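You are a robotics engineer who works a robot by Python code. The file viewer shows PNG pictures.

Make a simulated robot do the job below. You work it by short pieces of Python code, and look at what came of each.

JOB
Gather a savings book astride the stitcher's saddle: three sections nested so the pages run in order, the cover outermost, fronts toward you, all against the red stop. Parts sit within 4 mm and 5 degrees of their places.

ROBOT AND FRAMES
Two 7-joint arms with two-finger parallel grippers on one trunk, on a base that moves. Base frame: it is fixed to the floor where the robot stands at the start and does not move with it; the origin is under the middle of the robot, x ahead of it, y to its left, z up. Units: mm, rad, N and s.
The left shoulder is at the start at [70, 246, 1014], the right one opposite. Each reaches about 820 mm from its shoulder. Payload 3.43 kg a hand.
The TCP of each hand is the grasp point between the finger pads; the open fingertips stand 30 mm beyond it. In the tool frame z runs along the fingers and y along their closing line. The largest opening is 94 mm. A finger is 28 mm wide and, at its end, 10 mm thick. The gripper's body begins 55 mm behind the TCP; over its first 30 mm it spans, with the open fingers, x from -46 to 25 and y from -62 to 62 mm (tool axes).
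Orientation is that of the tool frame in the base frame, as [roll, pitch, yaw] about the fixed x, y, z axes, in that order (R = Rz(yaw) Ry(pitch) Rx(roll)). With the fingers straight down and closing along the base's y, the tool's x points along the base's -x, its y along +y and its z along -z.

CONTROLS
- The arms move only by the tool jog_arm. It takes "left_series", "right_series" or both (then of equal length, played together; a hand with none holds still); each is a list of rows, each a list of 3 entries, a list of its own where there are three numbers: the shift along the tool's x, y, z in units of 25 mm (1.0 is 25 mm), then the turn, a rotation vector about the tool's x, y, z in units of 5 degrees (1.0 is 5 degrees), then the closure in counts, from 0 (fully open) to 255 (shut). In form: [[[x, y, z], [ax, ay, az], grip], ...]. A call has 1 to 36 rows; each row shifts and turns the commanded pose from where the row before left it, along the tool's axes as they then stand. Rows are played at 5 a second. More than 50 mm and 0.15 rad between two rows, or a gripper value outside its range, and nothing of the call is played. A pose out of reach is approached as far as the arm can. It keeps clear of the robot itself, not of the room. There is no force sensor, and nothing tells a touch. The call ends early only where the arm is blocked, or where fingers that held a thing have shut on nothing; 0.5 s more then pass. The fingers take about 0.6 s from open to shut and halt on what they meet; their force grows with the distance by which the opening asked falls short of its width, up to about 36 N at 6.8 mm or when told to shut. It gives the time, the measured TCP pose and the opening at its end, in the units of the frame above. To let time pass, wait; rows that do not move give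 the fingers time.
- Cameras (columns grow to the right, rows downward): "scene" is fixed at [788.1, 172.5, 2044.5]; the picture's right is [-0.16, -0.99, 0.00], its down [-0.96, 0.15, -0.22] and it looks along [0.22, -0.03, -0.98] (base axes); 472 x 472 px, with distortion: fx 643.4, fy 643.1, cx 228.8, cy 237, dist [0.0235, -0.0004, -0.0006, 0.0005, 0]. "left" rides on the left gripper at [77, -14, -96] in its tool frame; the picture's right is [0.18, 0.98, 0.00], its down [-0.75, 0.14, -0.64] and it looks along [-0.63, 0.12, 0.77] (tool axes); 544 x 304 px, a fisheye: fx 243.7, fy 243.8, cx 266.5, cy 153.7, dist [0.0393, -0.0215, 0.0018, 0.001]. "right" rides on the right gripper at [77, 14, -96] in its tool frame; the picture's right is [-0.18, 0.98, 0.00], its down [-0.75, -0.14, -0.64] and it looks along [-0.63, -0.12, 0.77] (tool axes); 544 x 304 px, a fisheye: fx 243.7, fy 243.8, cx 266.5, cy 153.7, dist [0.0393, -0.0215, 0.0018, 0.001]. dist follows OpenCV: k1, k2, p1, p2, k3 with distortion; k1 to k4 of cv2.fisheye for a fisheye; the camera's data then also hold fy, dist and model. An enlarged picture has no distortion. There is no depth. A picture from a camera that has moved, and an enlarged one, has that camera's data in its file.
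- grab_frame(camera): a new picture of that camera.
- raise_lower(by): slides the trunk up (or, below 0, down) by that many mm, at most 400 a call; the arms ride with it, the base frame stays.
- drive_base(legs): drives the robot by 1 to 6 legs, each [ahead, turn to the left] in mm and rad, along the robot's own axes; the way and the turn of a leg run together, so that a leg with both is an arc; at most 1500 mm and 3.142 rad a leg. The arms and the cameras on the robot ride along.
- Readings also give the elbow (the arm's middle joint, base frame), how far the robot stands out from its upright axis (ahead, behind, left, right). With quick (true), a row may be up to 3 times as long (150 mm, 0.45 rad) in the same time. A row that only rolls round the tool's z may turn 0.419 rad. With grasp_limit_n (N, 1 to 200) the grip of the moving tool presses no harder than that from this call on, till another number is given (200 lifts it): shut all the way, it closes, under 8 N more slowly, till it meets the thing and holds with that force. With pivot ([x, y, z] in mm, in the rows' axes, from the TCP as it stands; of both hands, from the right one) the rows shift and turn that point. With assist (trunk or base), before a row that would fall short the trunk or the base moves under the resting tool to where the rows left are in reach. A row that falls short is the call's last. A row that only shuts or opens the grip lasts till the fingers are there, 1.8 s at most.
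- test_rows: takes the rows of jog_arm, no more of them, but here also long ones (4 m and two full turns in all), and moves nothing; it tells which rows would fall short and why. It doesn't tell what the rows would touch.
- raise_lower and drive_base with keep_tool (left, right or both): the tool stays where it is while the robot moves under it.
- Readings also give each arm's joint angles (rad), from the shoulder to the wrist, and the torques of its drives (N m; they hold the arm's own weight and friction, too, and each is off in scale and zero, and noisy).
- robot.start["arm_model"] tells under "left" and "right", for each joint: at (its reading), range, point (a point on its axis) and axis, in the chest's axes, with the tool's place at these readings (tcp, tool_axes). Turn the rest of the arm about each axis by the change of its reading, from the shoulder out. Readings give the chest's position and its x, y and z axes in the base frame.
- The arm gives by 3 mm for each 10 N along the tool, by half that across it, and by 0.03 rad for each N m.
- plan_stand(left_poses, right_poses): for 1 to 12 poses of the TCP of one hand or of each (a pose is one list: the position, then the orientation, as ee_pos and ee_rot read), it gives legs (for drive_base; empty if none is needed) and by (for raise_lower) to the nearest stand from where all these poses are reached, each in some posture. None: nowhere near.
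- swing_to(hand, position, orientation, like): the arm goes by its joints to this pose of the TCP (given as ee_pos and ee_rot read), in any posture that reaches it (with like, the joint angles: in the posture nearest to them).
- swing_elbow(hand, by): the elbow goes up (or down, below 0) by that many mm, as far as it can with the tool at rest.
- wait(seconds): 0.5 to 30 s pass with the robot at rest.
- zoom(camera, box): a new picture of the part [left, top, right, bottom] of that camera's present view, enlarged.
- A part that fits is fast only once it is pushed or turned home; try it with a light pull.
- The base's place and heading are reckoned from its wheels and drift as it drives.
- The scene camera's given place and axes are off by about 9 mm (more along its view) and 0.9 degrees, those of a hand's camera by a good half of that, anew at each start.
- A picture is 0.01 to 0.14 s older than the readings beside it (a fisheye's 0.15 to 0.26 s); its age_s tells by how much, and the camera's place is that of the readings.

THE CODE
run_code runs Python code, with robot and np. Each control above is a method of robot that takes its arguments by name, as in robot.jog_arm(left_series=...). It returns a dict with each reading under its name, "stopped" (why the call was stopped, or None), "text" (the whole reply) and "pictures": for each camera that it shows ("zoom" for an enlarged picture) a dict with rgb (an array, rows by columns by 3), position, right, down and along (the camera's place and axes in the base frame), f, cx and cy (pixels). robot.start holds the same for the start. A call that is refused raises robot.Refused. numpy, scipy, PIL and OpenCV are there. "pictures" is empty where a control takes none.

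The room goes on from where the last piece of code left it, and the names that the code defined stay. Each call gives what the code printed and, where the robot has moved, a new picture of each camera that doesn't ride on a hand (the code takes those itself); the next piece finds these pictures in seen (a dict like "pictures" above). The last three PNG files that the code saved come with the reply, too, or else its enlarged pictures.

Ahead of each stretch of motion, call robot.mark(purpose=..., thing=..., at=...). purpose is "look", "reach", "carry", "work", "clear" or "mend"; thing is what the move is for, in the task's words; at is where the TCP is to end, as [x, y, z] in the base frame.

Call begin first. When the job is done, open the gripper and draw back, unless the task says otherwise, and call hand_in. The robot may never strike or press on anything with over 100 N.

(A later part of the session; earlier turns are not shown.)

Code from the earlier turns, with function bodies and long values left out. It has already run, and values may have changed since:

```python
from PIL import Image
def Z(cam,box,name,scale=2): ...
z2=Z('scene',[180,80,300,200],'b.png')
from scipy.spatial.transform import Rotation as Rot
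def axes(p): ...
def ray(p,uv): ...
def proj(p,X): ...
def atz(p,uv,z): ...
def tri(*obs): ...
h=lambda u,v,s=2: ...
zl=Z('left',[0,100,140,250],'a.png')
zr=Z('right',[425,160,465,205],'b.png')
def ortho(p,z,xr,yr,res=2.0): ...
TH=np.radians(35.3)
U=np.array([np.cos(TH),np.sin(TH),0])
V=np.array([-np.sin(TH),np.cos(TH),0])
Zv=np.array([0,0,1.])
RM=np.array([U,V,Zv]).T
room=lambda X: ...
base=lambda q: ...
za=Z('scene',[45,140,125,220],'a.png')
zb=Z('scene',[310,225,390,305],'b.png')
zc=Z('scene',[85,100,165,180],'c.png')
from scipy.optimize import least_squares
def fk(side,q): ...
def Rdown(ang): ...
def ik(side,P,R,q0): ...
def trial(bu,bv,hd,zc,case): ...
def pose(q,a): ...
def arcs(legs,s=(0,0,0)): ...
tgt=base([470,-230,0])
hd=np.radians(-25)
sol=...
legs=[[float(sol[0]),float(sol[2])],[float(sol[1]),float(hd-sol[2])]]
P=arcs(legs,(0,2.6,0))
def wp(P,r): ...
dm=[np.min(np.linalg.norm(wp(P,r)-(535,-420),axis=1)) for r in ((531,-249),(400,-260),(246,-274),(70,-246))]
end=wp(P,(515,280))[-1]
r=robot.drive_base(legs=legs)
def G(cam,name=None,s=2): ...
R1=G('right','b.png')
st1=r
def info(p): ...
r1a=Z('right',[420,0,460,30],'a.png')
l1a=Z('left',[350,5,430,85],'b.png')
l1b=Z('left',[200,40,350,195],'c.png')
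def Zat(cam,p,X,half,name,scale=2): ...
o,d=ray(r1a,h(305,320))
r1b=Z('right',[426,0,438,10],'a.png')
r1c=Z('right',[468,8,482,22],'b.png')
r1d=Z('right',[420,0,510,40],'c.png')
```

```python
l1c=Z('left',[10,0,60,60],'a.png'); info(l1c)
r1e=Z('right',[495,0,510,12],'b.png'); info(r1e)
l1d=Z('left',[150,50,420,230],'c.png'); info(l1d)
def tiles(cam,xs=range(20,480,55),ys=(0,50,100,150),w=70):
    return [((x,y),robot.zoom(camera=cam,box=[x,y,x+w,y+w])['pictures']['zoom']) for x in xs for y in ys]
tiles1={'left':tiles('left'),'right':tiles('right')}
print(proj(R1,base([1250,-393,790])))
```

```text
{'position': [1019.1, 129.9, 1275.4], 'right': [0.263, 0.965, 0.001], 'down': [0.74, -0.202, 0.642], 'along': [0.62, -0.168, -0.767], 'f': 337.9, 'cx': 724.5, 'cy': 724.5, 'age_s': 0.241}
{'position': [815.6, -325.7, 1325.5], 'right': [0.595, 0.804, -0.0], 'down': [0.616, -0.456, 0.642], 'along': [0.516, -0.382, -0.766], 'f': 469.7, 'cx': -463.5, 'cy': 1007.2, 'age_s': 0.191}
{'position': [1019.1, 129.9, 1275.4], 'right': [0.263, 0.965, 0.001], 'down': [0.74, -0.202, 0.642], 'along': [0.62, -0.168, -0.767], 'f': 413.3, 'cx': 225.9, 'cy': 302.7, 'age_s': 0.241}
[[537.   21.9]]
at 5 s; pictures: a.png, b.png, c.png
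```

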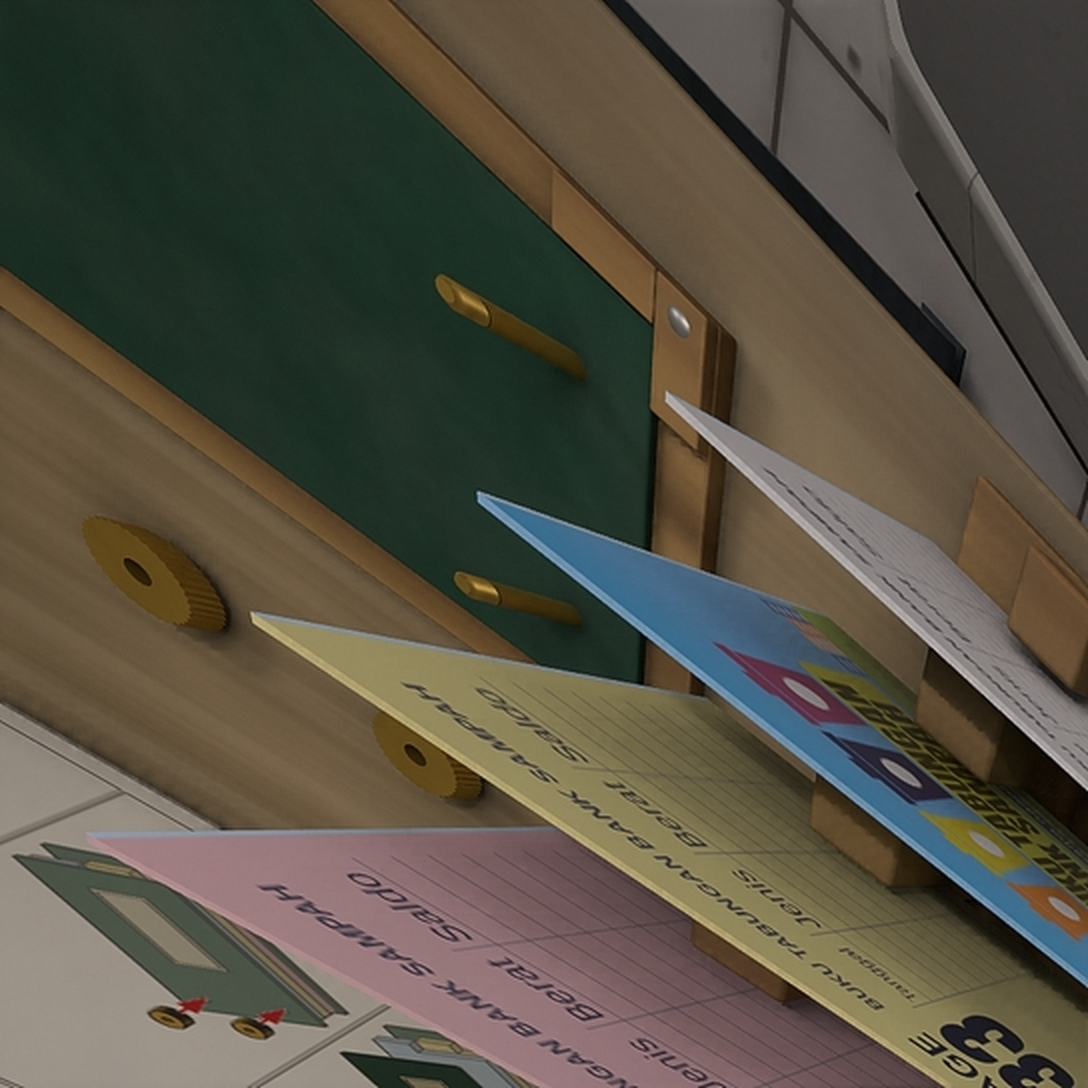

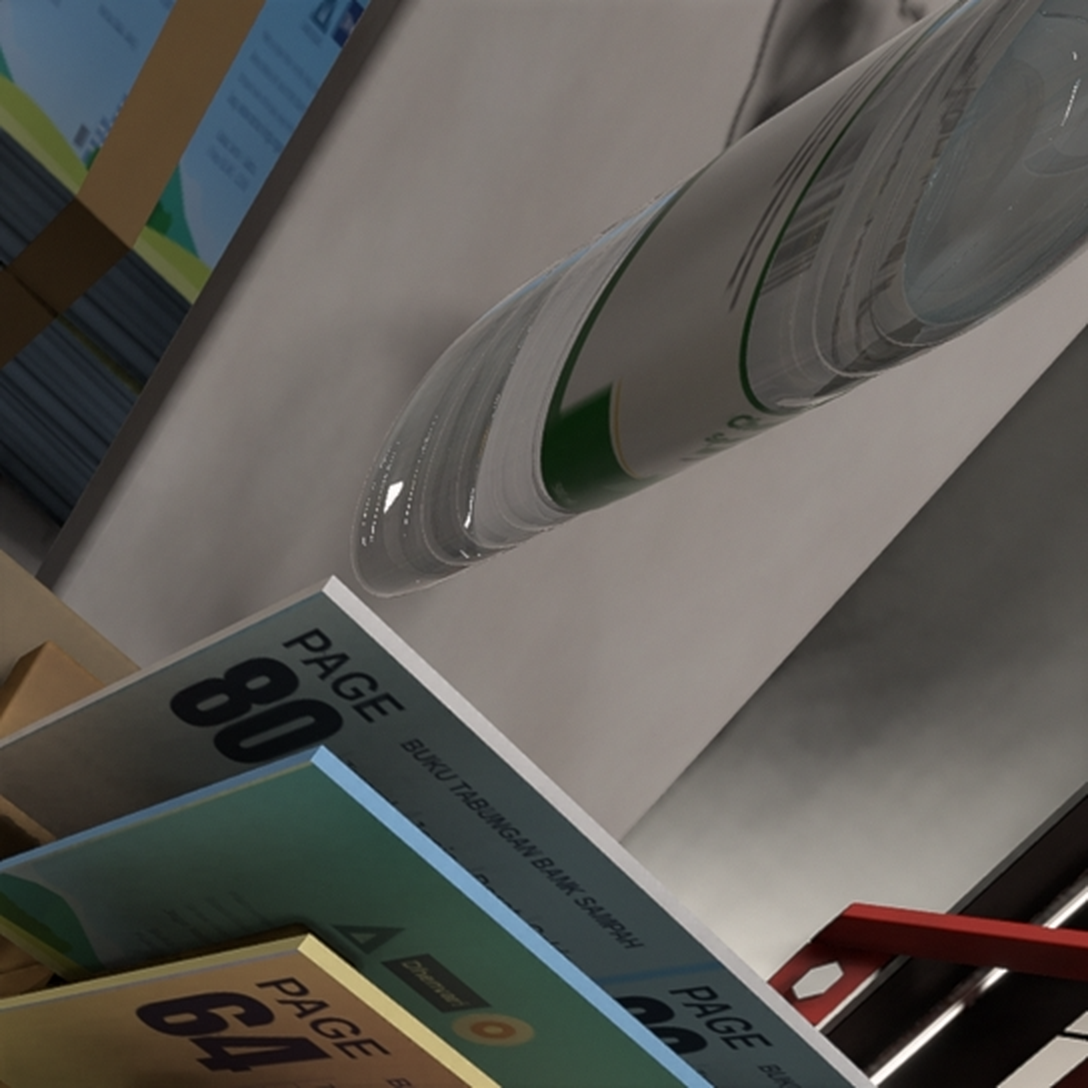

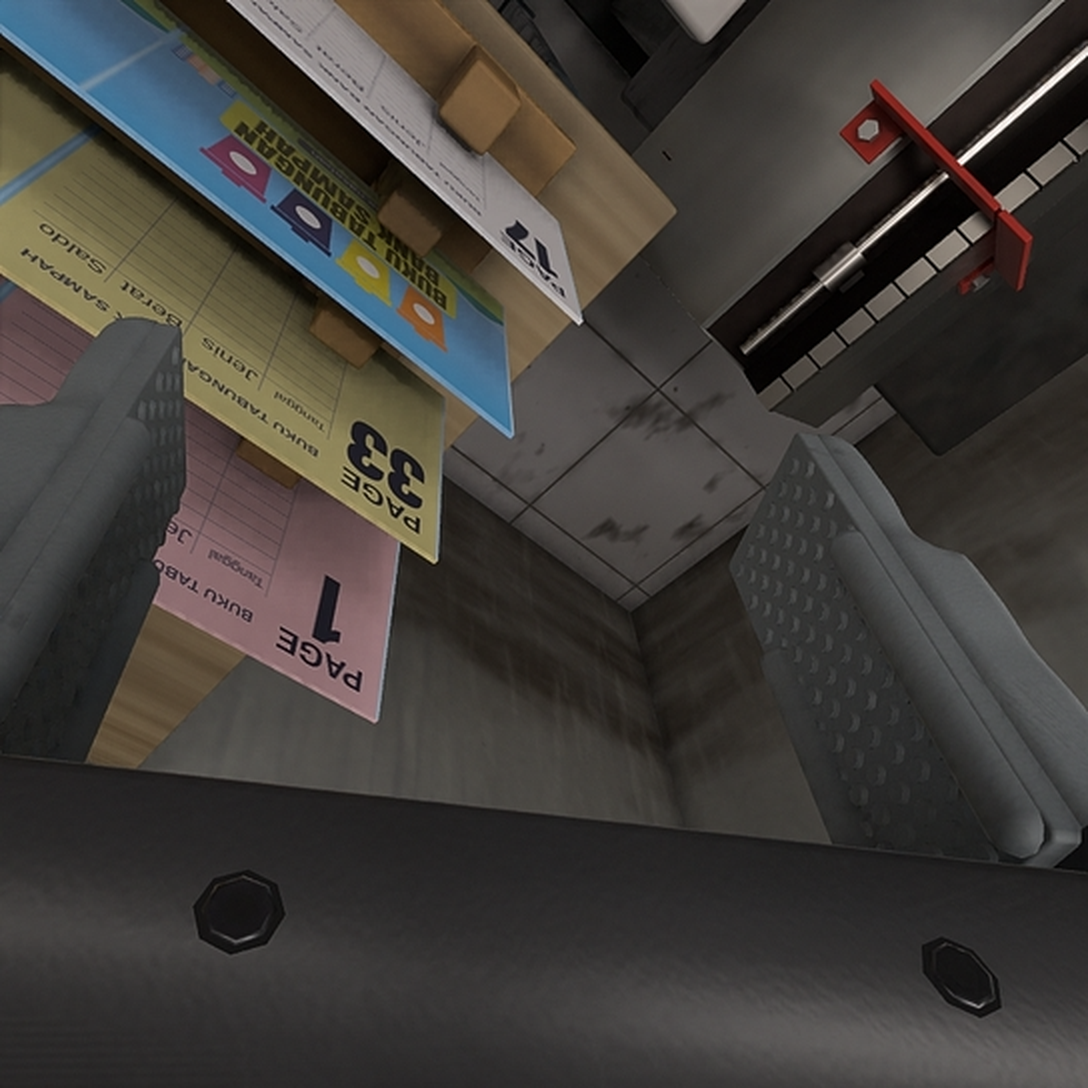

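```python
OBS=[]  # (point, view id, cam kind, picture, uv, sigma px)
def add(view,kind,p,d,s=2,sig=1.0):
    for n,uv in d.items(): OBS.append((n,view,kind,p,h(uv[0],uv[1],s),sig))
add('S','scene',za,dict(sFLp=(765,833),sFLm=(778,822),footL=(830,704),footU=(742,603),bolt=(757,701),sApP=(338,343),sApM=(350,333),sBLp=(127,175),sBLm=(140,163)))
add('S','scene',z2,dict(pF=(486,96),yF=(375,323),cF=(243,492),wF=(117,650),wFb=(121,813),cFb=(237,673),yFb=(357,525)))
add('S','scene',zb,dict(pN=(918,72),yN=(691,378),cN=(428,590),wN=(182,789),pNb=(689,283),yNb=(504,541),cNb=(272,727),wNb=(53,903)))
add('S','scene',zc,dict(fl1=(575,111),chanF=(768,611)))
add('L1','left',l1a,dict(sFLp=(296,401),sFLm=(281,414),footL=(206,529),footU=(276,601),bolt=(276,521),sApP=(669,780),sApM=(655,792),sBLp=(646,902),sBLm=(635,909)))
add('L1','left',l1b,dict(pF=(338,1029),yF=(450,727),cF=(593,490),wF=(723,275),fl1=(869,405),wFb=(683,87),cFb=(578,245),yFb=(468,419),chanF=(949,288)))
add('L1','left',l1c,dict(pN=(87,839),yN=(252,618),cN=(477,496),wN=(666,397)))
add('R1','right',r1d,dict(wF=(1043,914),cF=(1056,1024),wN=(528,430),cN=(518,555),yN=(510,694),yNb=(225,752),cNb=(241,653),wNb=(257,561),sFLp=(915,668),bolt=(890,725)))
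add('R1','right',r1b,dict(pNb=(449,341)),sig=2); add('R1','right',r1c,dict(pN=(528,602)),sig=2)
add('R0','right',zr,dict(sFLp=(287,366),sFLm=(270,372),sApP=(658,828),sApM=(641,834),footL=(150,404),bolt=(238,430)),sig=1.5)
add('L0','left',zl,dict(pN=(439,381)))
TOOL={'L1':(np.array(st1['left_ee_pos']),Rot.from_euler('xyz',st1['left_ee_rot']).as_matrix())}
FING=[(l1d,'L1',(797,434),(1,47)),(l1d,'L1',(731,568),(-1,47)),(l1d,'L1',(181,325),(1,-47)),(l1d,'L1',(185,490),(-1,-47))]
PRE={'L0','R0'}
CAL={}
def corr(p,kind,view=None,C=None):
    C=C or CAL; A=axes(p); 
    u,_,vt=np.linalg.svd(A); A=u@vt
    o=np.array(p['position'],float); m=C[kind]
    o=o+A@m[:3]; A=A@Rot.from_rotvec(m[3:]).as_matrix()
    if view in C and view!='S':
        m=C[view]; o=o+m[:3]; A=Rot.from_rotvec(m[3:]).as_matrix()@A
    if view in PRE:
        d=C['drift']; Rz=Rot.from_rotvec([0,0,d[2]]).as_matrix(); c=np.array([509,83,0.]); o=Rz@(o-c)+c+[d[0],d[1],0]; A=Rz@A
    q=dict(p); q.update(position=o,right=A[:,0],down=A[:,1],along=A[:,2]); return q
def extra(P):
    r=[P['fl1'][2]/2]
    for s in 'pycw': r.append((P[s+'F'][2]-P[s+'N'][2])/.3)
    r.append((P['sFLp'][2]-P['sBLp'][2])/.3)
    return r
def BA(verbose=True):
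    global CAL,PT
    names=sorted({o[0] for o in OBS}); views=sorted({o[1] for o in OBS}-{'S'})
    keys=[('scene',[15]*3+[.02]*3),('left',[4]*3+[.008]*3),('right',[4]*3+[.008]*3),('drift',[10,10,.02])]+[(v,[.6]*3+[.0012]*3) for v in views]
    x0=[]
    for k,s in keys: x0+=list(CAL.get(k,np.zeros(len(s)))/np.array(s))
    nC=len(x0); x0+=[11,30]
    for n in names: x0+=list(tri(*[(o[3],o[4]) for o in OBS if o[0]==n])[0])
    def unpack(x):
        C={};i=0
        for k,s in keys: C[k]=x[i:i+len(s)]*np.array(s); i+=len(s)
        C['fing']=x[i:i+2]; i+=2
        return C,{n:x[i+3*j:i+3*j+3] for j,n in enumerate(names)}
    def f(x):
        C,P=unpack(x); r=list(x[:nC]); cache={}
        for n,v,k,p,uv,sig in OBS:
            if id(p) not in cache: cache[id(p)]=corr(p,k,v,C)
            r+=list((proj(cache[id(p)],P[n])[0]-uv)/sig)
        for p,v,uv,(sx,y) in FING:
            T,R=TOOL[v]; r+=list((proj(corr(p,'left',None,C),T+R@[sx*C['fing'][0],y,C['fing'][1]])[0]-h(*uv))/2)
        r.append((C['fing'][1]-30)/1)
        return np.array(r+extra(P))
    s=least_squares(f,np.array(x0),loss='soft_l1',f_scale=2); CAL,PT=unpack(s.x)
    res=s.fun[nC:nC+2*len(OBS)].reshape(-1,2)
    if verbose:
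        print('rms',np.sqrt((res**2).mean()),'worst',[(OBS[i][0],OBS[i][1],res[i].round(1).tolist()) for i in np.argsort(-np.abs(res).max(1))[:5]])
        print('fing',CAL['fing'],s.fun[nC+2*len(OBS):nC+2*len(OBS)+2*len(FING)])
        for k,_ in keys: print(k,CAL[k][:3] if k!='drift' else CAL[k][:2],np.degrees(CAL[k][3:] if k!='drift' else CAL[k][2:]).round(2).tolist())
BA()
for n in PT: print(n,room(PT[n]))
for s in 'pycw': d=PT[s+'F']-PT[s+'N']; print(s,np.linalg.norm(d),np.degrees(np.arctan2(d[1],d[0])),room(PT[s+'N']-PT[s+'Nb']))
d=PT['sBLp']-PT['sFLp']; print(np.degrees(np.arctan2(d[1],d[0])))
```

```text
rms 0.3334838739222075 worst [('chanF', 'L1', [0.4, -1.3]), ('footU', 'L1', [0.3, 1.2]), ('sBLp', 'L1', [0.1, -1.0]), ('footU', 'S', [0.1, 0.9]), ('sFLp', 'L1', [-0.9, -0.1])]
fing [13.8 29.5] [ 0.  -0.4 -0.8  0.2  0.1  0.5  0.4 -0.4]
scene [12.2 10.5 -0.9] [0.11, 1.1, 1.31]
left [-4.2  1.4 13.6] [-0.86, -0.13, 0.28]
right [ 1.  -2.   3.3] [0.29, 0.46, -0.03]
drift [-1.2 -2.4] [-0.9]
L0 [ 0. -0.  0.] [-0.0, -0.0, 0.0]
L1 [-0.   0.   0.1] [0.0, -0.01, -0.01]
R0 [-0. -0. -0.] [-0.0, 0.01, -0.0]
R1 [ 0.  0. -0.] [0.01, -0.01, 0.01]
bolt [1155.7 -423.1  740.5]
cF [1017.3 -591.3 1008. ]
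cFb [1019.5 -589.2  889.1]
cN [ 699.1 -582.6 1008. ]
cNb [ 699.1 -579.1  895.9]
chanF [1167.7 -555.6  748.4]
fl1 [1570.8 -761.1   -0.1]
footL [1150.2 -433.1  727.6]
footU [1169.4 -433.4  743.9]
pF [1019.7 -666.2 1087.3]
pN [ 701.1 -657.6 1087.3]
pNb [ 701.2 -650.8  975. ]
sApM [1222.4 -412.7  827.3]
sApP [1222.2 -409.9  827.7]
sBLm [1307.5 -414.9  742.7]
sBLp [1307.6 -411.9  742.6]
sFLm [1136.5 -410.5  742.3]
sFLp [1136.6 -407.3  742.6]
wF [1022.3 -555.6  968.2]
wFb [1022.1 -550.9  859.7]
wN [ 704.2 -546.9  968.3]
wNb [ 704.2 -543.4  856.2]
yF [1012.6 -627.1 1047.8]
yFb [1013.6 -624.   933.7]
yN [ 694.2 -618.4 1047.8]
yNb [ 694.1 -614.6  935.8]
p 318.6990829546815 33.764309622744044 [ -0.1  -6.8 112.3]
y 318.4961387762587 33.74317375922047 [  0.1  -3.8 112.1]
c 318.3810563459932 33.732982363103034 [ -0.1  -3.5 112.1]
w 318.22814447726665 33.73791789401737 [  0.   -3.5 112. ]
33.743243764907746
at 5 s; pictures: none, as the robot has not moved
```

```python
def setTH(deg):
    global TH,U,V,RM
    TH=np.radians(deg); U=np.array([np.cos(TH),np.sin(TH),0]); V=np.array([-np.sin(TH),np.cos(TH),0]); RM=np.array([U,V,Zv]).T
setTH(33.745)
for n in PT: print(n,room(PT[n]),end='; ')
yc=(PT['yF']+PT['yN'])/2
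robot.mark(purpose='reach',thing='the section with page 33 in the rack',at=[float(yc[0]),float(yc[1]),float(yc[2]+18)])
st=robot.raise_lower(by=120,keep_tool='left'); print(st['text'])
def tool(st,side='left'): return np.array(st[side+'_ee_pos'],float),Rot.from_euler('xyz',st[side+'_ee_rot']).as_matrix()
def Rr(a,tilt=0,pitch=0):
    # fingers down, tool x at room angle a (deg); tilt about tool x, pitch about tool y (deg)
    return Rdown(np.radians(a)+TH)@Rot.from_euler('xy',[tilt,pitch],degrees=True).as_matrix()
def rows_from(P0,R0_,poses):
    rows=[];P,R=P0,R0_
    for P1,R1_,g in poses:
        rows.append([(R.T@(P1-P)/25).tolist(),(np.degrees(Rot.from_matrix(R.T@R1_).as_rotvec())/5).tolist(),int(round(g))]); P,R=P1,R1_
    return rows
def cnt(w): return 255*(1-w/94.)
def show(st):
    P,R=tool(st); Rm=RM.T@R; a=np.degrees(np.arctan2(Rm[1,0],Rm[0,0]))%360
    e=np.degrees(Rot.from_matrix(Rr(a).T@R).as_rotvec())
    print('t',st['time'],'room',room(P),'ang %.2f tilt %.2f pitch %.2f'%(a,e[0],e[1]),'w',st['left_width'],'stopped',st['stopped'],'q',st['left_joint angles'],'elbow',room(st['left_elbow']),'chest',st['chest position'])
show(st)
P,R=tool(st); q=room(yc)
poses=[(base(q+[0,0,80]),Rr(180),200),(base(q+[0,0,18]),Rr(180),200),(base(q+[0,0,100]),Rr(180),200),(base([1000,-400,1140]),Rr(225),200),(base([1232,-215,1000]),Rr(270),200),(base([1232,-215,830]),Rr(270),200)]
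print(robot.test_rows(left_series=rows_from(P,R,poses))['text'])
```

```text
bolt [1166.7 -391.6  740.5]; cF [1033.  -563.5 1008. ]; cFb [1035.1 -561.3  889.1]; cN [ 714.6 -563.4 1008. ]; cNb [ 714.6 -559.9  895.9]; chanF [1182.4 -523.7  748.4]; fl1 [1590.9 -718.2   -0.1]; footL [1161.5 -401.7  727.6]; footU [1180.7 -401.5  743.9]; pF [1037.4 -638.2 1087.3]; pN [ 718.7 -638.4 1087.3]; pNb [ 718.6 -631.6  975. ]; sApM [1233.1 -379.4  827.3]; sApP [1232.9 -376.5  827.7]; sBLm [1318.2 -379.3  742.7]; sBLp [1318.3 -376.3  742.6]; sFLm [1147.2 -379.5  742.3]; sFLp [1147.2 -376.3  742.6]; wF [1037.  -527.6  968.2]; wFb [1036.7 -523.   859.7]; wN [ 718.8 -527.6  968.3]; wNb [ 718.7 -524.1  856.2]; yF [1029.3 -599.3 1047.8]; yFb [1030.2 -596.2  933.7]; yN [ 710.8 -599.3 1047.8]; yNb [ 710.5 -595.6  935.8]; time: 7.1
left_ee_pos: [1094.3, 110.9, 1179.2]
left_ee_rot: [3.14, 0.001, 2.69]
left_width: 93.9
left_joint angles: [2.8, 0.396, 0.321, 1.463, 0.072, -1.761, 0.796]
left_joint torques: [13.09, -3.19, 3.26, -5.99, -0.09, -0.07, 0.0]
left_elbow: [833.1, 319.0, 1379.3]
right_ee_pos: [878.7, -372.4, 1349.8]
right_ee_rot: [3.14, 0.0, 2.69]
right_width: 94.0
right_joint angles: [2.574, 0.147, 0.456, 0.588, 1.504, 2.798, 2.04]
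right_joint torques: [17.11, -1.58, 0.93, -5.79, -0.02, 0.16, 0.08]
right_elbow: [612.2, -272.8, 1363.2]
trunk travel left (down, up): [-714.0, 126.0]
robot x, y, heading: [508.9, 83.2, -0.451]
stands out: [590.0, 272.0, 420.0, 342.0]
chest position: [508.3, 84.0, 1133.6]
chest axes: [[0.8997, -0.4365, 0.0], [0.4365, 0.8997, -0.0001], [0.0001, 0.0001, 1.0]]
t 7.1 room [ 971.5 -515.7 1179.2] ang 120.38 tilt -0.09 pitch -0.06 w 93.9 stopped None q [2.8, 0.396, 0.321, 1.463, 0.072, -1.761, 0.796] elbow [ 869.9 -197.5 1379.3] chest [508.3, 84.0, 1133.6]
every row is in reach
at 7 s; pictures: scene
```

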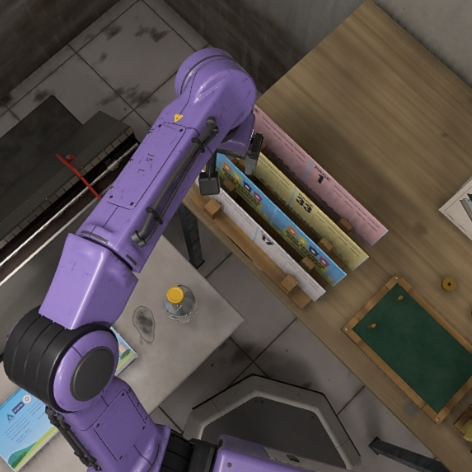

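```python
from scipy.interpolate import PchipInterpolator
T1,RT1=TOOL['L1']; pc=corr(l1d,'left')
for uv in [(838,438),(912,533),(965,553),(1020,628),(1085,708)]:
    o,d=ray(pc,h(*uv)); o=RT1.T@(o-T1); d=RT1.T@d; print('finger outline',o+d*(12-o[0])/d[0])
print('cam in tool',o)
def state(st):
    P,R=tool(st); Rm=RM.T@R; a=np.degrees(np.arctan2(Rm[1,0],Rm[0,0]))%360
    e=np.degrees(Rot.from_matrix(Rr(a).T@R).as_rotvec()); return np.r_[room(P),a,e[0],e[1]]
CMD=np.r_[state(st),0]   # u,v,z,ang,tilt,pitch,grip
def plan(way,step=35,astep=6.5,n=None,ease=True,start=None):
    W=np.array([CMD if start is None else start]+[np.array(w,float) for w in way])
    dd=np.diff(W,axis=0); L=np.maximum(np.maximum(np.linalg.norm(dd[:,:3],axis=1)/step,np.linalg.norm(dd[:,3:6],axis=1)/astep),1e-3)
    s=np.r_[0,np.cumsum(L)]; f=PchipInterpolator(s,W,axis=0)
    if n is None: n=int(np.ceil(s[-1]))+(2 if ease else 0)
    w=np.ones(n)
    if ease and n>=4: w[0]=w[-1]=.35; w[1]=w[-2]=.75
    return f(np.cumsum(w)/w.sum()*s[-1])
def torows(T,start=None):
    c=CMD if start is None else start
    return rows_from(base(c[:3]),Rr(*c[3:6]),[(base(t[:3]),Rr(*t[3:6]),t[6]) for t in T])
def run(T,**kw):
    global st,CMD
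    st=robot.jog_arm(left_series=torows(T),**kw); CMD=np.array(T[-1],float); show(st); print('cmd-meas',(CMD[:6]-state(st)).round(2).tolist()); return st
def mark(p,t,q): robot.mark(purpose=p,thing=t,at=[float(x) for x in base(q[:3])])
q=room(yc); print(q)
T=plan([[q[0]+15,q[1]+12,1152,172,0,0,190],[q[0],q[1]+.7,1128,180,0,0,cnt(20)]]); print(T)
mark('reach','the section with page 33 in the rack',q+[0,0,18])
run(T); st2=st
L2=G('left','a.png')
l2a=Z('left',[400,110,544,220],'b.png'); info(l2a)
l2b=Z('left',[200,90,330,220],'c.png'); info(l2b)
```

```text
finger outline [12.  56.4 33.8]
finger outline [12.  57.5  7.6]
finger outline [12.  64.   4.6]
finger outline [ 12.   63.5 -10.8]
finger outline [ 12.   63.9 -23.9]
cam in tool [ 66.7 -17.4 -85.9]
[ 870.  -599.3 1047.8]
[[ 968.4 -518.5 1179.2  122.4   -0.1   -0.1   11.5]
 [ 961.7 -524.5 1178.8  126.8   -0.1   -0.    35. ]
 [ 952.5 -532.5 1177.7  132.7   -0.1   -0.    63.9]
 [ 943.  -540.6 1176.   138.5   -0.    -0.    90. ]
 [ 933.3 -548.7 1173.5  144.3   -0.    -0.   113.5]
 [ 923.3 -556.8 1170.3  150.2   -0.    -0.   134.4]
 [ 913.3 -565.  1166.4  156.    -0.    -0.   152.7]
 [ 903.  -573.2 1161.8  161.9   -0.    -0.   168.5]
 [ 892.7 -581.3 1156.4  167.7   -0.    -0.   181.8]
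 [ 882.2 -589.5 1149.3  173.6    0.     0.   192.6]
 [ 873.9 -595.7 1135.3  178.     0.     0.   198.5]
 [ 870.  -598.6 1128.   180.     0.     0.   200.7]]
t 10.0 room [ 869.9 -600.1 1127.7] ang 180.04 tilt 0.09 pitch 0.06 w 19.7 stopped None q [2.714, -0.044, 0.227, 1.433, 0.391, -1.524, 1.726] elbow [ 771.5 -283.4 1385.1] chest [509.3, 84.2, 1133.6]
cmd-meas [0.12, 1.49, 0.3, -0.04, -0.09, -0.06]
{'position': [1000.5, -69.9, 1224.4], 'right': [-0.7, 0.714, -0.002], 'down': [0.547, 0.539, 0.64], 'along': [0.458, 0.447, -0.768], 'f': 126.8, 'cx': 271.8, 'cy': 271.8, 'age_s': 0.245}
{'position': [1000.5, -69.9, 1224.4], 'right': [-0.7, 0.714, -0.002], 'down': [0.547, 0.539, 0.64], 'along': [0.458, 0.447, -0.768], 'f': 974.9, 'cx': 278.4, 'cy': 266.0, 'age_s': 0.245}
at 10 s; pictures: scene, a.png, b.png, c.png
```

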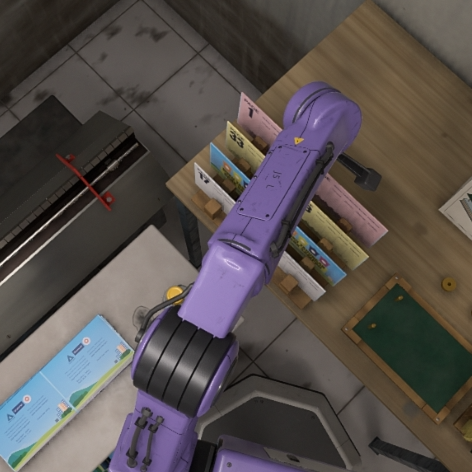

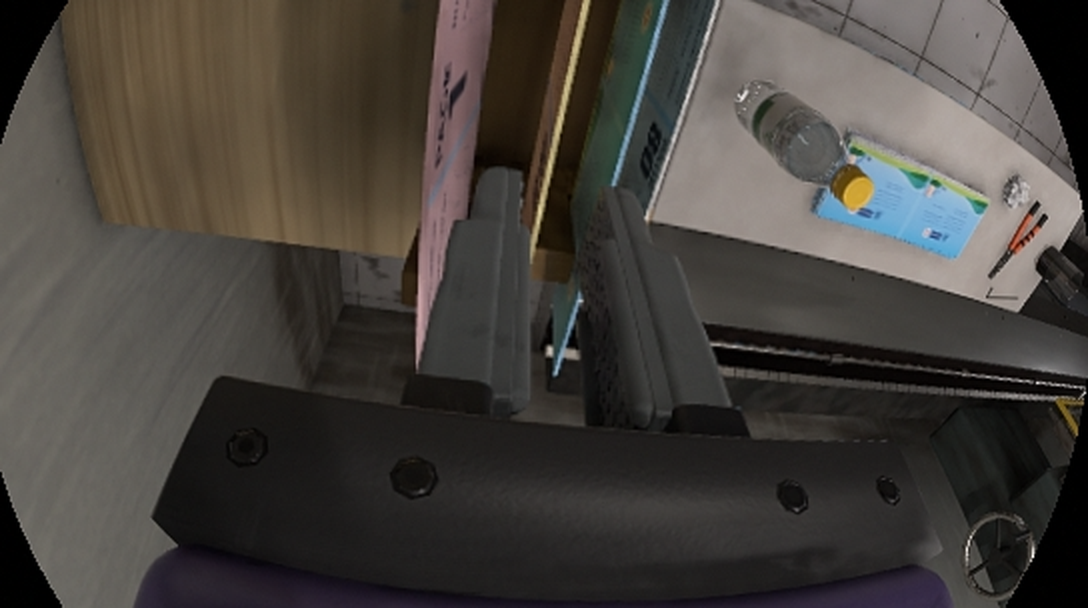

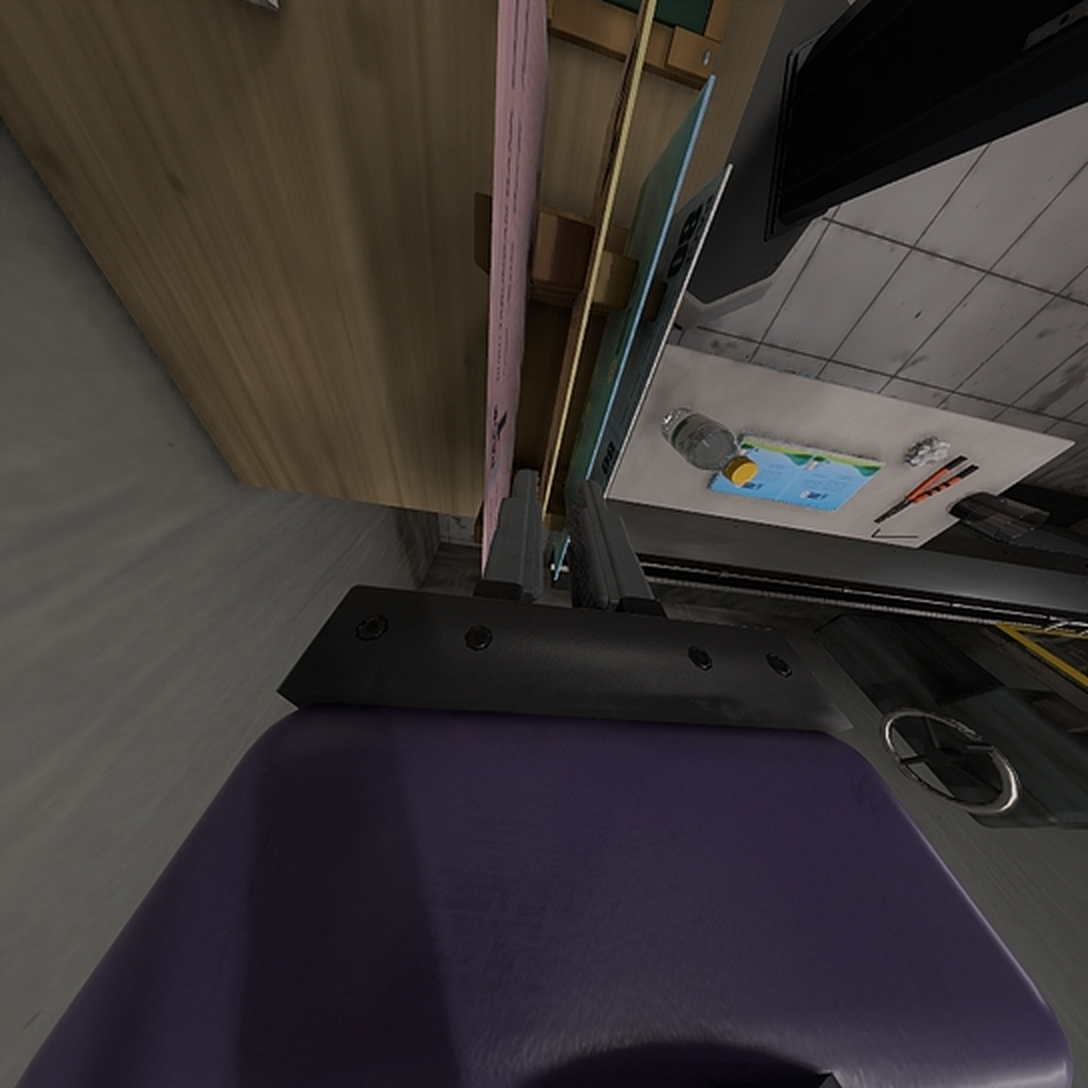

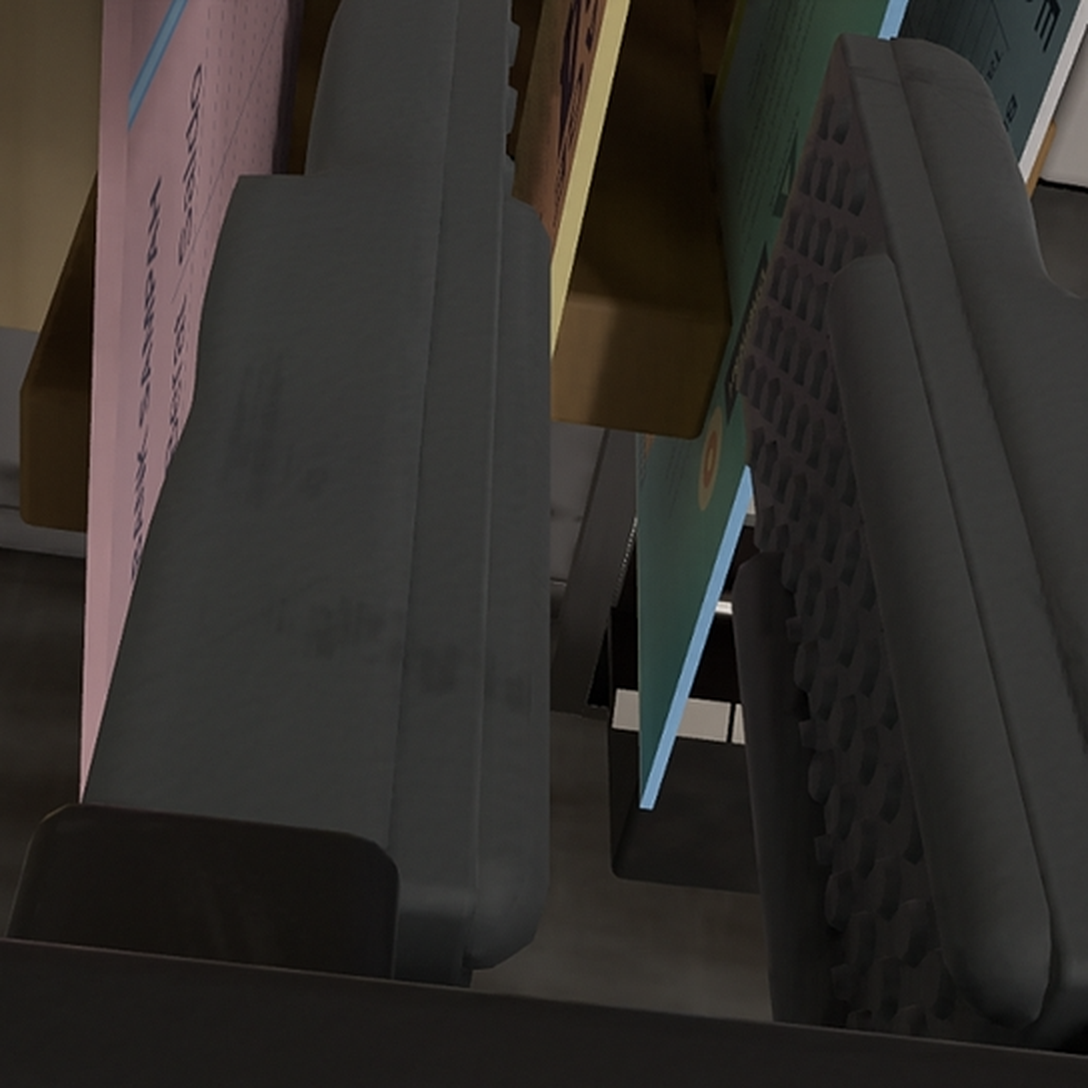

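```python
for p,ns in ((l2a,('cN','wN','cF')),(l2b,('cF',))):
    for n in ns: print(n,proj(corr(p,'left'),PT[n])[0]*2+.5)
T2,RT2=tool(st2); TOOL['L2']=(T2,RT2)
for sx in (1,-1): print(proj(corr(l2b,'left'),T2+RT2@[sx*13.8,9.85,29.5])[0]*2+.5)
l2c=Z('left',[345,130,440,215],'a.png'); info(l2c)
l2d=Z('left',[395,50,470,130],'b.png'); info(l2d)
zd=Z('scene',[0,160,80,240],'c.png'); info(zd)
```

```text
cN [707.2  80.8]
wN [726.3 168.9]
cF [552.9 579.8]
cF [624.6 807. ]
[809.  15.]
[710.  359.8]
{'position': [1000.5, -69.9, 1224.4], 'right': [-0.7, 0.714, -0.002], 'down': [0.547, 0.539, 0.64], 'along': [0.458, 0.447, -0.768], 'f': 1018.6, 'cx': -339.5, 'cy': 175.0, 'age_s': 0.245}
{'position': [1000.5, -69.9, 1224.4], 'right': [-0.7, 0.714, -0.002], 'down': [0.547, 0.539, 0.64], 'along': [0.458, 0.447, -0.768], 'f': 921.6, 'cx': -532.7, 'cy': 595.1, 'age_s': 0.245}
{'position': [788.1, 172.5, 2044.5], 'right': [-0.157, -0.988, 0.0], 'down': [-0.964, 0.153, -0.219], 'along': [0.216, -0.034, -0.976], 'f': 3797.2, 'cx': 1347.9, 'cy': 454.0, 'age_s': 0.084}
at 10 s; pictures: a.png, b.png, c.png
```

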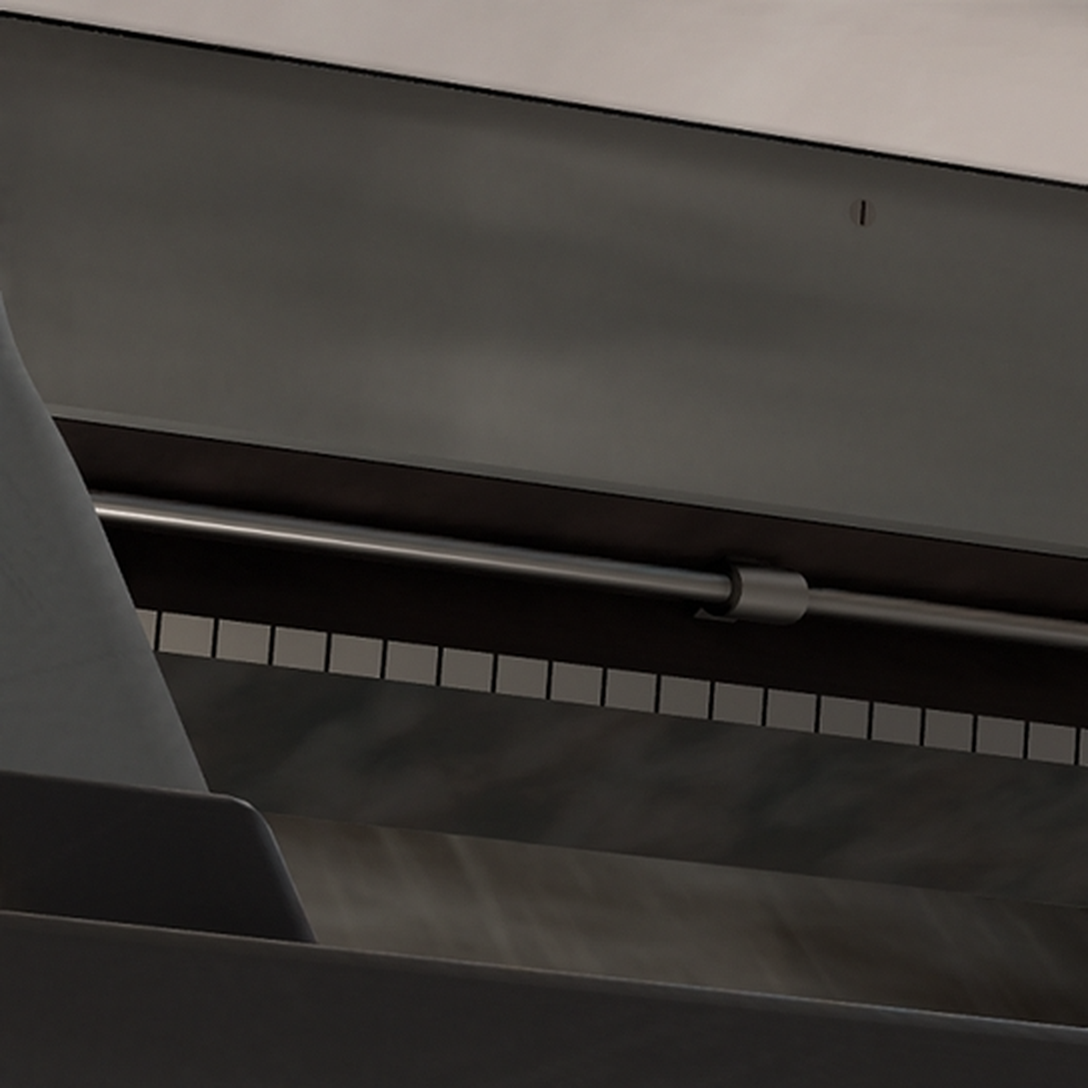

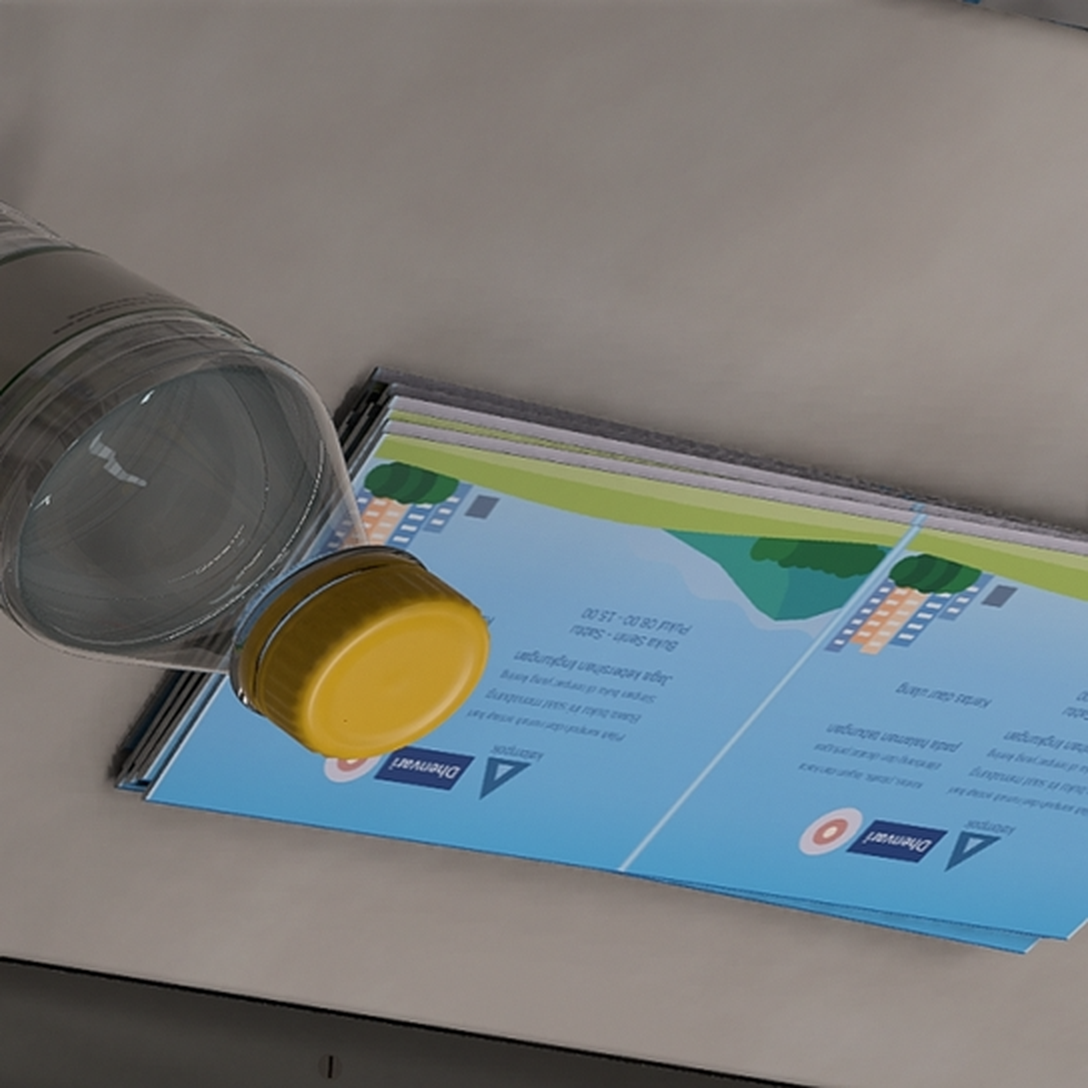

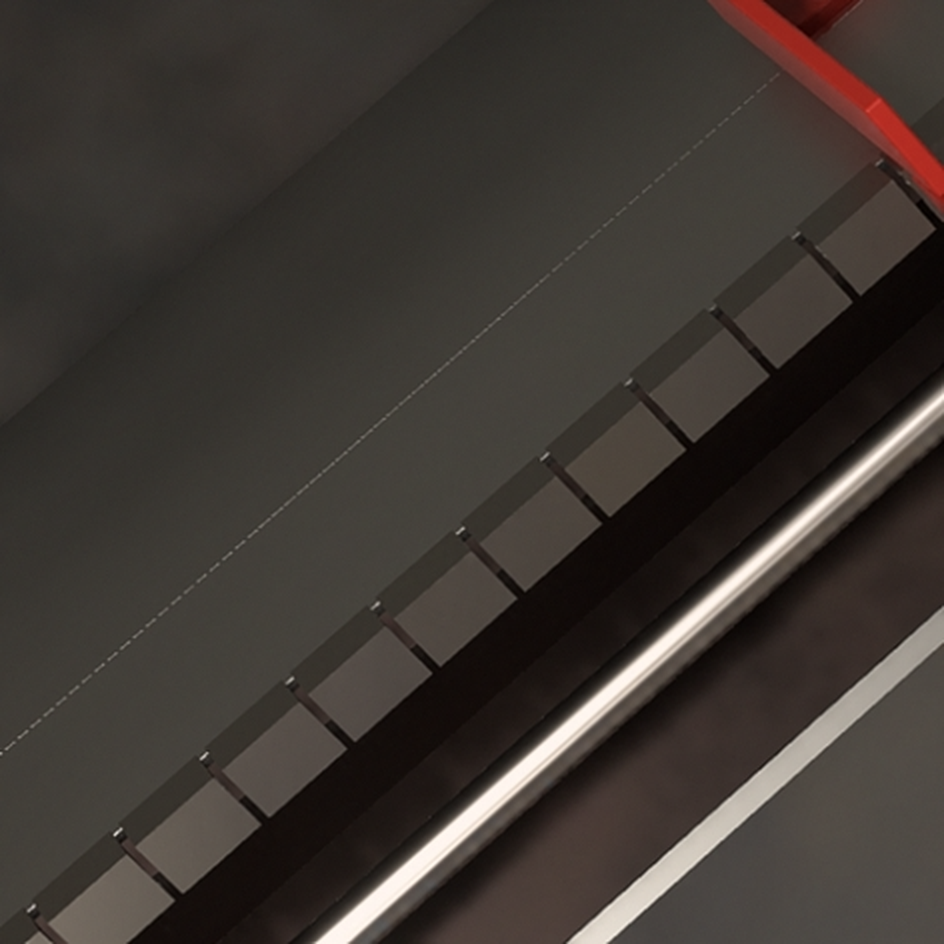

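```python
add('L2','left',l2b,dict(cF=(647,809)))
add('L2','left',l2a,dict(cN=(714,75),wN=(731,164)),sig=.6)
add('S','scene',zd,dict(g2=(809,254),g3=(725,326),g4=(641,400),g5=(556,474),g6=(472,548)),sig=1.5)
add('L1','left',l1a,dict(g2=(692,665),g3=(781,594),g4=(872,520),g5=(970,441),g6=(1072,358)),sig=1.5)
FING+=[(l2b,'L2',(841,35),(1,9.85)),(l2b,'L2',(737,391),(-1,9.85))]
def BA(verbose=True):
    global CAL,PT
    names=sorted({o[0] for o in OBS}); views=sorted({o[1] for o in OBS}-{'S'})
    keys=[('scene',[15]*3+[.02]*3),('left',[4,4,7]+[.008]*3),('right',[4,4,7]+[.008]*3),('drift',[10,10,.02])]+[(v,[.5]*3+[.001]*3) for v in views]
    x0=[]
    for k,s in keys: x0+=list(CAL.get(k,np.zeros(len(s)))/np.array(s))
    nC=len(x0); x0+=[13,30,1]
    for n in names: x0+=list(PT[n] if n in PT else tri(*[(corr(o[3],o[2],o[1]),o[4]) for o in OBS if o[0]==n])[0])
    def unpack(x):
        C={};i=0
        for k,s in keys: C[k]=x[i:i+len(s)]*np.array(s); i+=len(s)
        C['fing']=x[i:i+3]; i+=3
        return C,{n:x[i+3*j:i+3*j+3] for j,n in enumerate(names)}
    def f(x):
        C,P=unpack(x); r=list(x[:nC]); cache={}
        for n,v,k,p,uv,sig in OBS:
            if id(p) not in cache: cache[id(p)]=corr(p,k,v,C)
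            r+=list((proj(cache[id(p)],P[n])[0]-uv)/sig)
        for p,v,uv,(sx,y) in FING:
            T,R=TOOL[v]; r+=list((proj(corr(p,'left',None,C),T+R@[sx*C['fing'][0],y+np.sign(y)*C['fing'][2],C['fing'][1]])[0]-h(*uv))/(p['f']/250))
        r+=[(C['fing'][1]-30)/1.5,(C['fing'][2]-1)/1.5]
        return np.array(r+extra(P))
    s=least_squares(f,np.array(x0),loss='soft_l1',f_scale=2); CAL,PT=unpack(s.x)
    res=s.fun[nC:nC+2*len(OBS)].reshape(-1,2)
    if verbose:
        print('rms',np.sqrt((res**2).mean()),'worst',[(OBS[i][0],OBS[i][1],res[i].round(1).tolist()) for i in np.argsort(-np.abs(res).max(1))[:5]])
        print('fing',CAL['fing'],s.fun[nC+2*len(OBS):nC+2*len(OBS)+2*len(FING)])
        for k,_ in keys: print(k,CAL[k][:3] if k!='drift' else CAL[k][:2],np.degrees(CAL[k][3:] if k!='drift' else CAL[k][2:]).round(2).tolist())
BA()
for n in PT: print(n,room(PT[n]),end='; ')
print()
for s in 'pycw': d=PT[s+'F']-PT[s+'N']; print(s,np.linalg.norm(d),np.degrees(np.arctan2(d[1],d[0])),room(PT[s+'N']-PT[s+'Nb']))
for g in ('g2','g3','g4','g5','g6'): print(g,proj(corr(l2c,'left','L2'),PT[g])[0]*2+.5)
X,e=tri((corr(l2d,'left','L2'),h(396,678)),(corr(zr,'right','R0'),h(672,272))); print('cap',room(X),e)
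```

```text
rms 0.6272225191889041 worst [('g5', 'L1', [-0.4, -2.2]), ('g4', 'L1', [-0.3, -2.2]), ('g6', 'L1', [-0.4, -2.2]), ('g6', 'S', [-0.2, -1.9]), ('g5', 'S', [-0.2, -1.8])]
fing [14.4 29.9  2.2] [ 1.1  0.1 -0.1  1.1 -0.1  1.1  0.4  0.3 -0.3 -1.3 -0.1 -2.7]
scene [11.6 11.5 -9.5] [0.02, 1.16, 1.35]
left [-4.5  1.6  8.7] [-0.83, -0.21, 0.26]
right [-3.  -0.8 -1.8] [0.28, 0.47, -0.07]
drift [-3.8 -0.4] [-0.93]
L0 [0. 0. 0.] [-0.0, -0.0, 0.0]
L1 [-0.4 -0.2  0.3] [-0.01, -0.0, 0.05]
L2 [ 0.4  0.3 -0.4] [0.0, -0.01, -0.07]
R0 [-0. -0. -0.] [-0.0, 0.01, -0.0]
R1 [-0. -0.  0.] [0.0, -0.01, 0.01]
bolt [1164.2 -389.4  742.8]; cF [1030.4 -561.7 1011.4]; cFb [1033.1 -560.3  889.3]; cN [ 710.7 -561.9 1011.4]; cNb [ 710.6 -558.3  898.6]; chanF [1179.9 -522.1  750.7]; fl1 [1588.  -717.2   -0.1]; footL [1159.  -399.6  729.7]; footU [1178.4 -399.4  745.8]; g2 [1231.9 -352.6  797.4]; g3 [1232.3 -333.8  797.4]; g4 [1232.7 -314.9  796.5]; g5 [1232.8 -295.9  796.7]; g6 [1232.7 -277.1  797.2]; pF [1035.  -636.9 1090.9]; pN [ 714.9 -637.1 1091. ]; pNb [ 714.7 -630.3  978.3]; sApM [1231.1 -377.2  829.6]; sApP [1230.8 -374.3  830.1]; sBLm [1316.5 -377.2  744.4]; sBLp [1316.3 -374.2  744.8]; sFLm [1144.7 -377.3  744.5]; sFLp [1144.7 -374.1  744.8]; wF [1034.4 -525.9  971.4]; wFb [1033.5 -521.   864.2]; wN [ 714.8 -525.9  971.4]; wNb [ 714.6 -522.3  858.7]; yF [1026.7 -597.9 1051.3]; yFb [1028.  -595.4  935. ]; yN [ 706.9 -597.9 1051.4]; yNb [ 706.5 -594.1  938.7]; 
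p 320.05337285443187 33.775564099934556 [  0.2  -6.8 112.8]
y 319.81597143455764 33.75756405692061 [  0.4  -3.8 112.6]
c 319.66848404553036 33.78474328115911 [  0.1  -3.7 112.9]
w 319.5726139640371 33.75592659309796 [  0.2  -3.6 112.7]
g2 [-78.8 622.3]
g3 [-21.2 630.5]
g4 [ 35.2 636.7]
g5 [ 92.9 644.8]
g6 [150.3 652.8]
cap [ 894.1 -344.6  919. ] [0.2 0.2]
at 10 s; pictures: none, as the robot has not moved
```

```python
setTH(33.765)
CMD[:3]=state(st)[:3]; CMD[3]=179.98
q=room((PT['yF']+PT['yN'])/2); gy=q+[0,.7,18]
mark('reach','the section with page 33 in the rack',gy)
T=plan([[gy[0],gy[1],1100,180,0,0,CMD[6]],[*gy,180,0,0,CMD[6]]],step=20)
T=np.vstack([T,T[-1],np.r_[T[-1][:6],255]])
run(T,grasp_limit_n=6); st3=st
L3=G('left','a.png')
l3b=Z('left',[215,20,345,150],'b.png'); info(l3b)
print(proj(G('right'),base([707,-598,1000])))
r3=Z('right',[400,0,490,40],'c.png'); info(r3)
```

```text
t 12.6 room [ 865.9 -596.2 1071.1] ang 179.96 tilt 0.09 pitch 0.11 w 1.4 stopped None q [2.676, -0.061, 0.215, 1.548, 0.33, -1.326, 1.649] elbow [ 775.6 -293.1 1379.5] chest [509.4, 84.1, 1133.6]
cmd-meas [0.72, -1.29, -1.75, 0.04, -0.09, -0.11]
{'position': [996.9, -68.3, 1166.1], 'right': [-0.698, 0.716, -0.002], 'down': [0.55, 0.537, 0.64], 'along': [0.459, 0.445, -0.769], 'f': 890.2, 'cx': 213.2, 'cy': 557.3, 'age_s': 0.241}
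[[400.9 -28.2]]
{'position': [815.7, -324.5, 1445.5], 'right': [0.594, 0.804, 0.002], 'down': [0.616, -0.456, 0.642], 'along': [0.518, -0.38, -0.766], 'f': 588.2, 'cx': -384.3, 'cy': 754.3, 'age_s': 0.192}
at 13 s; pictures: scene, a.png, b.png, c.png
```

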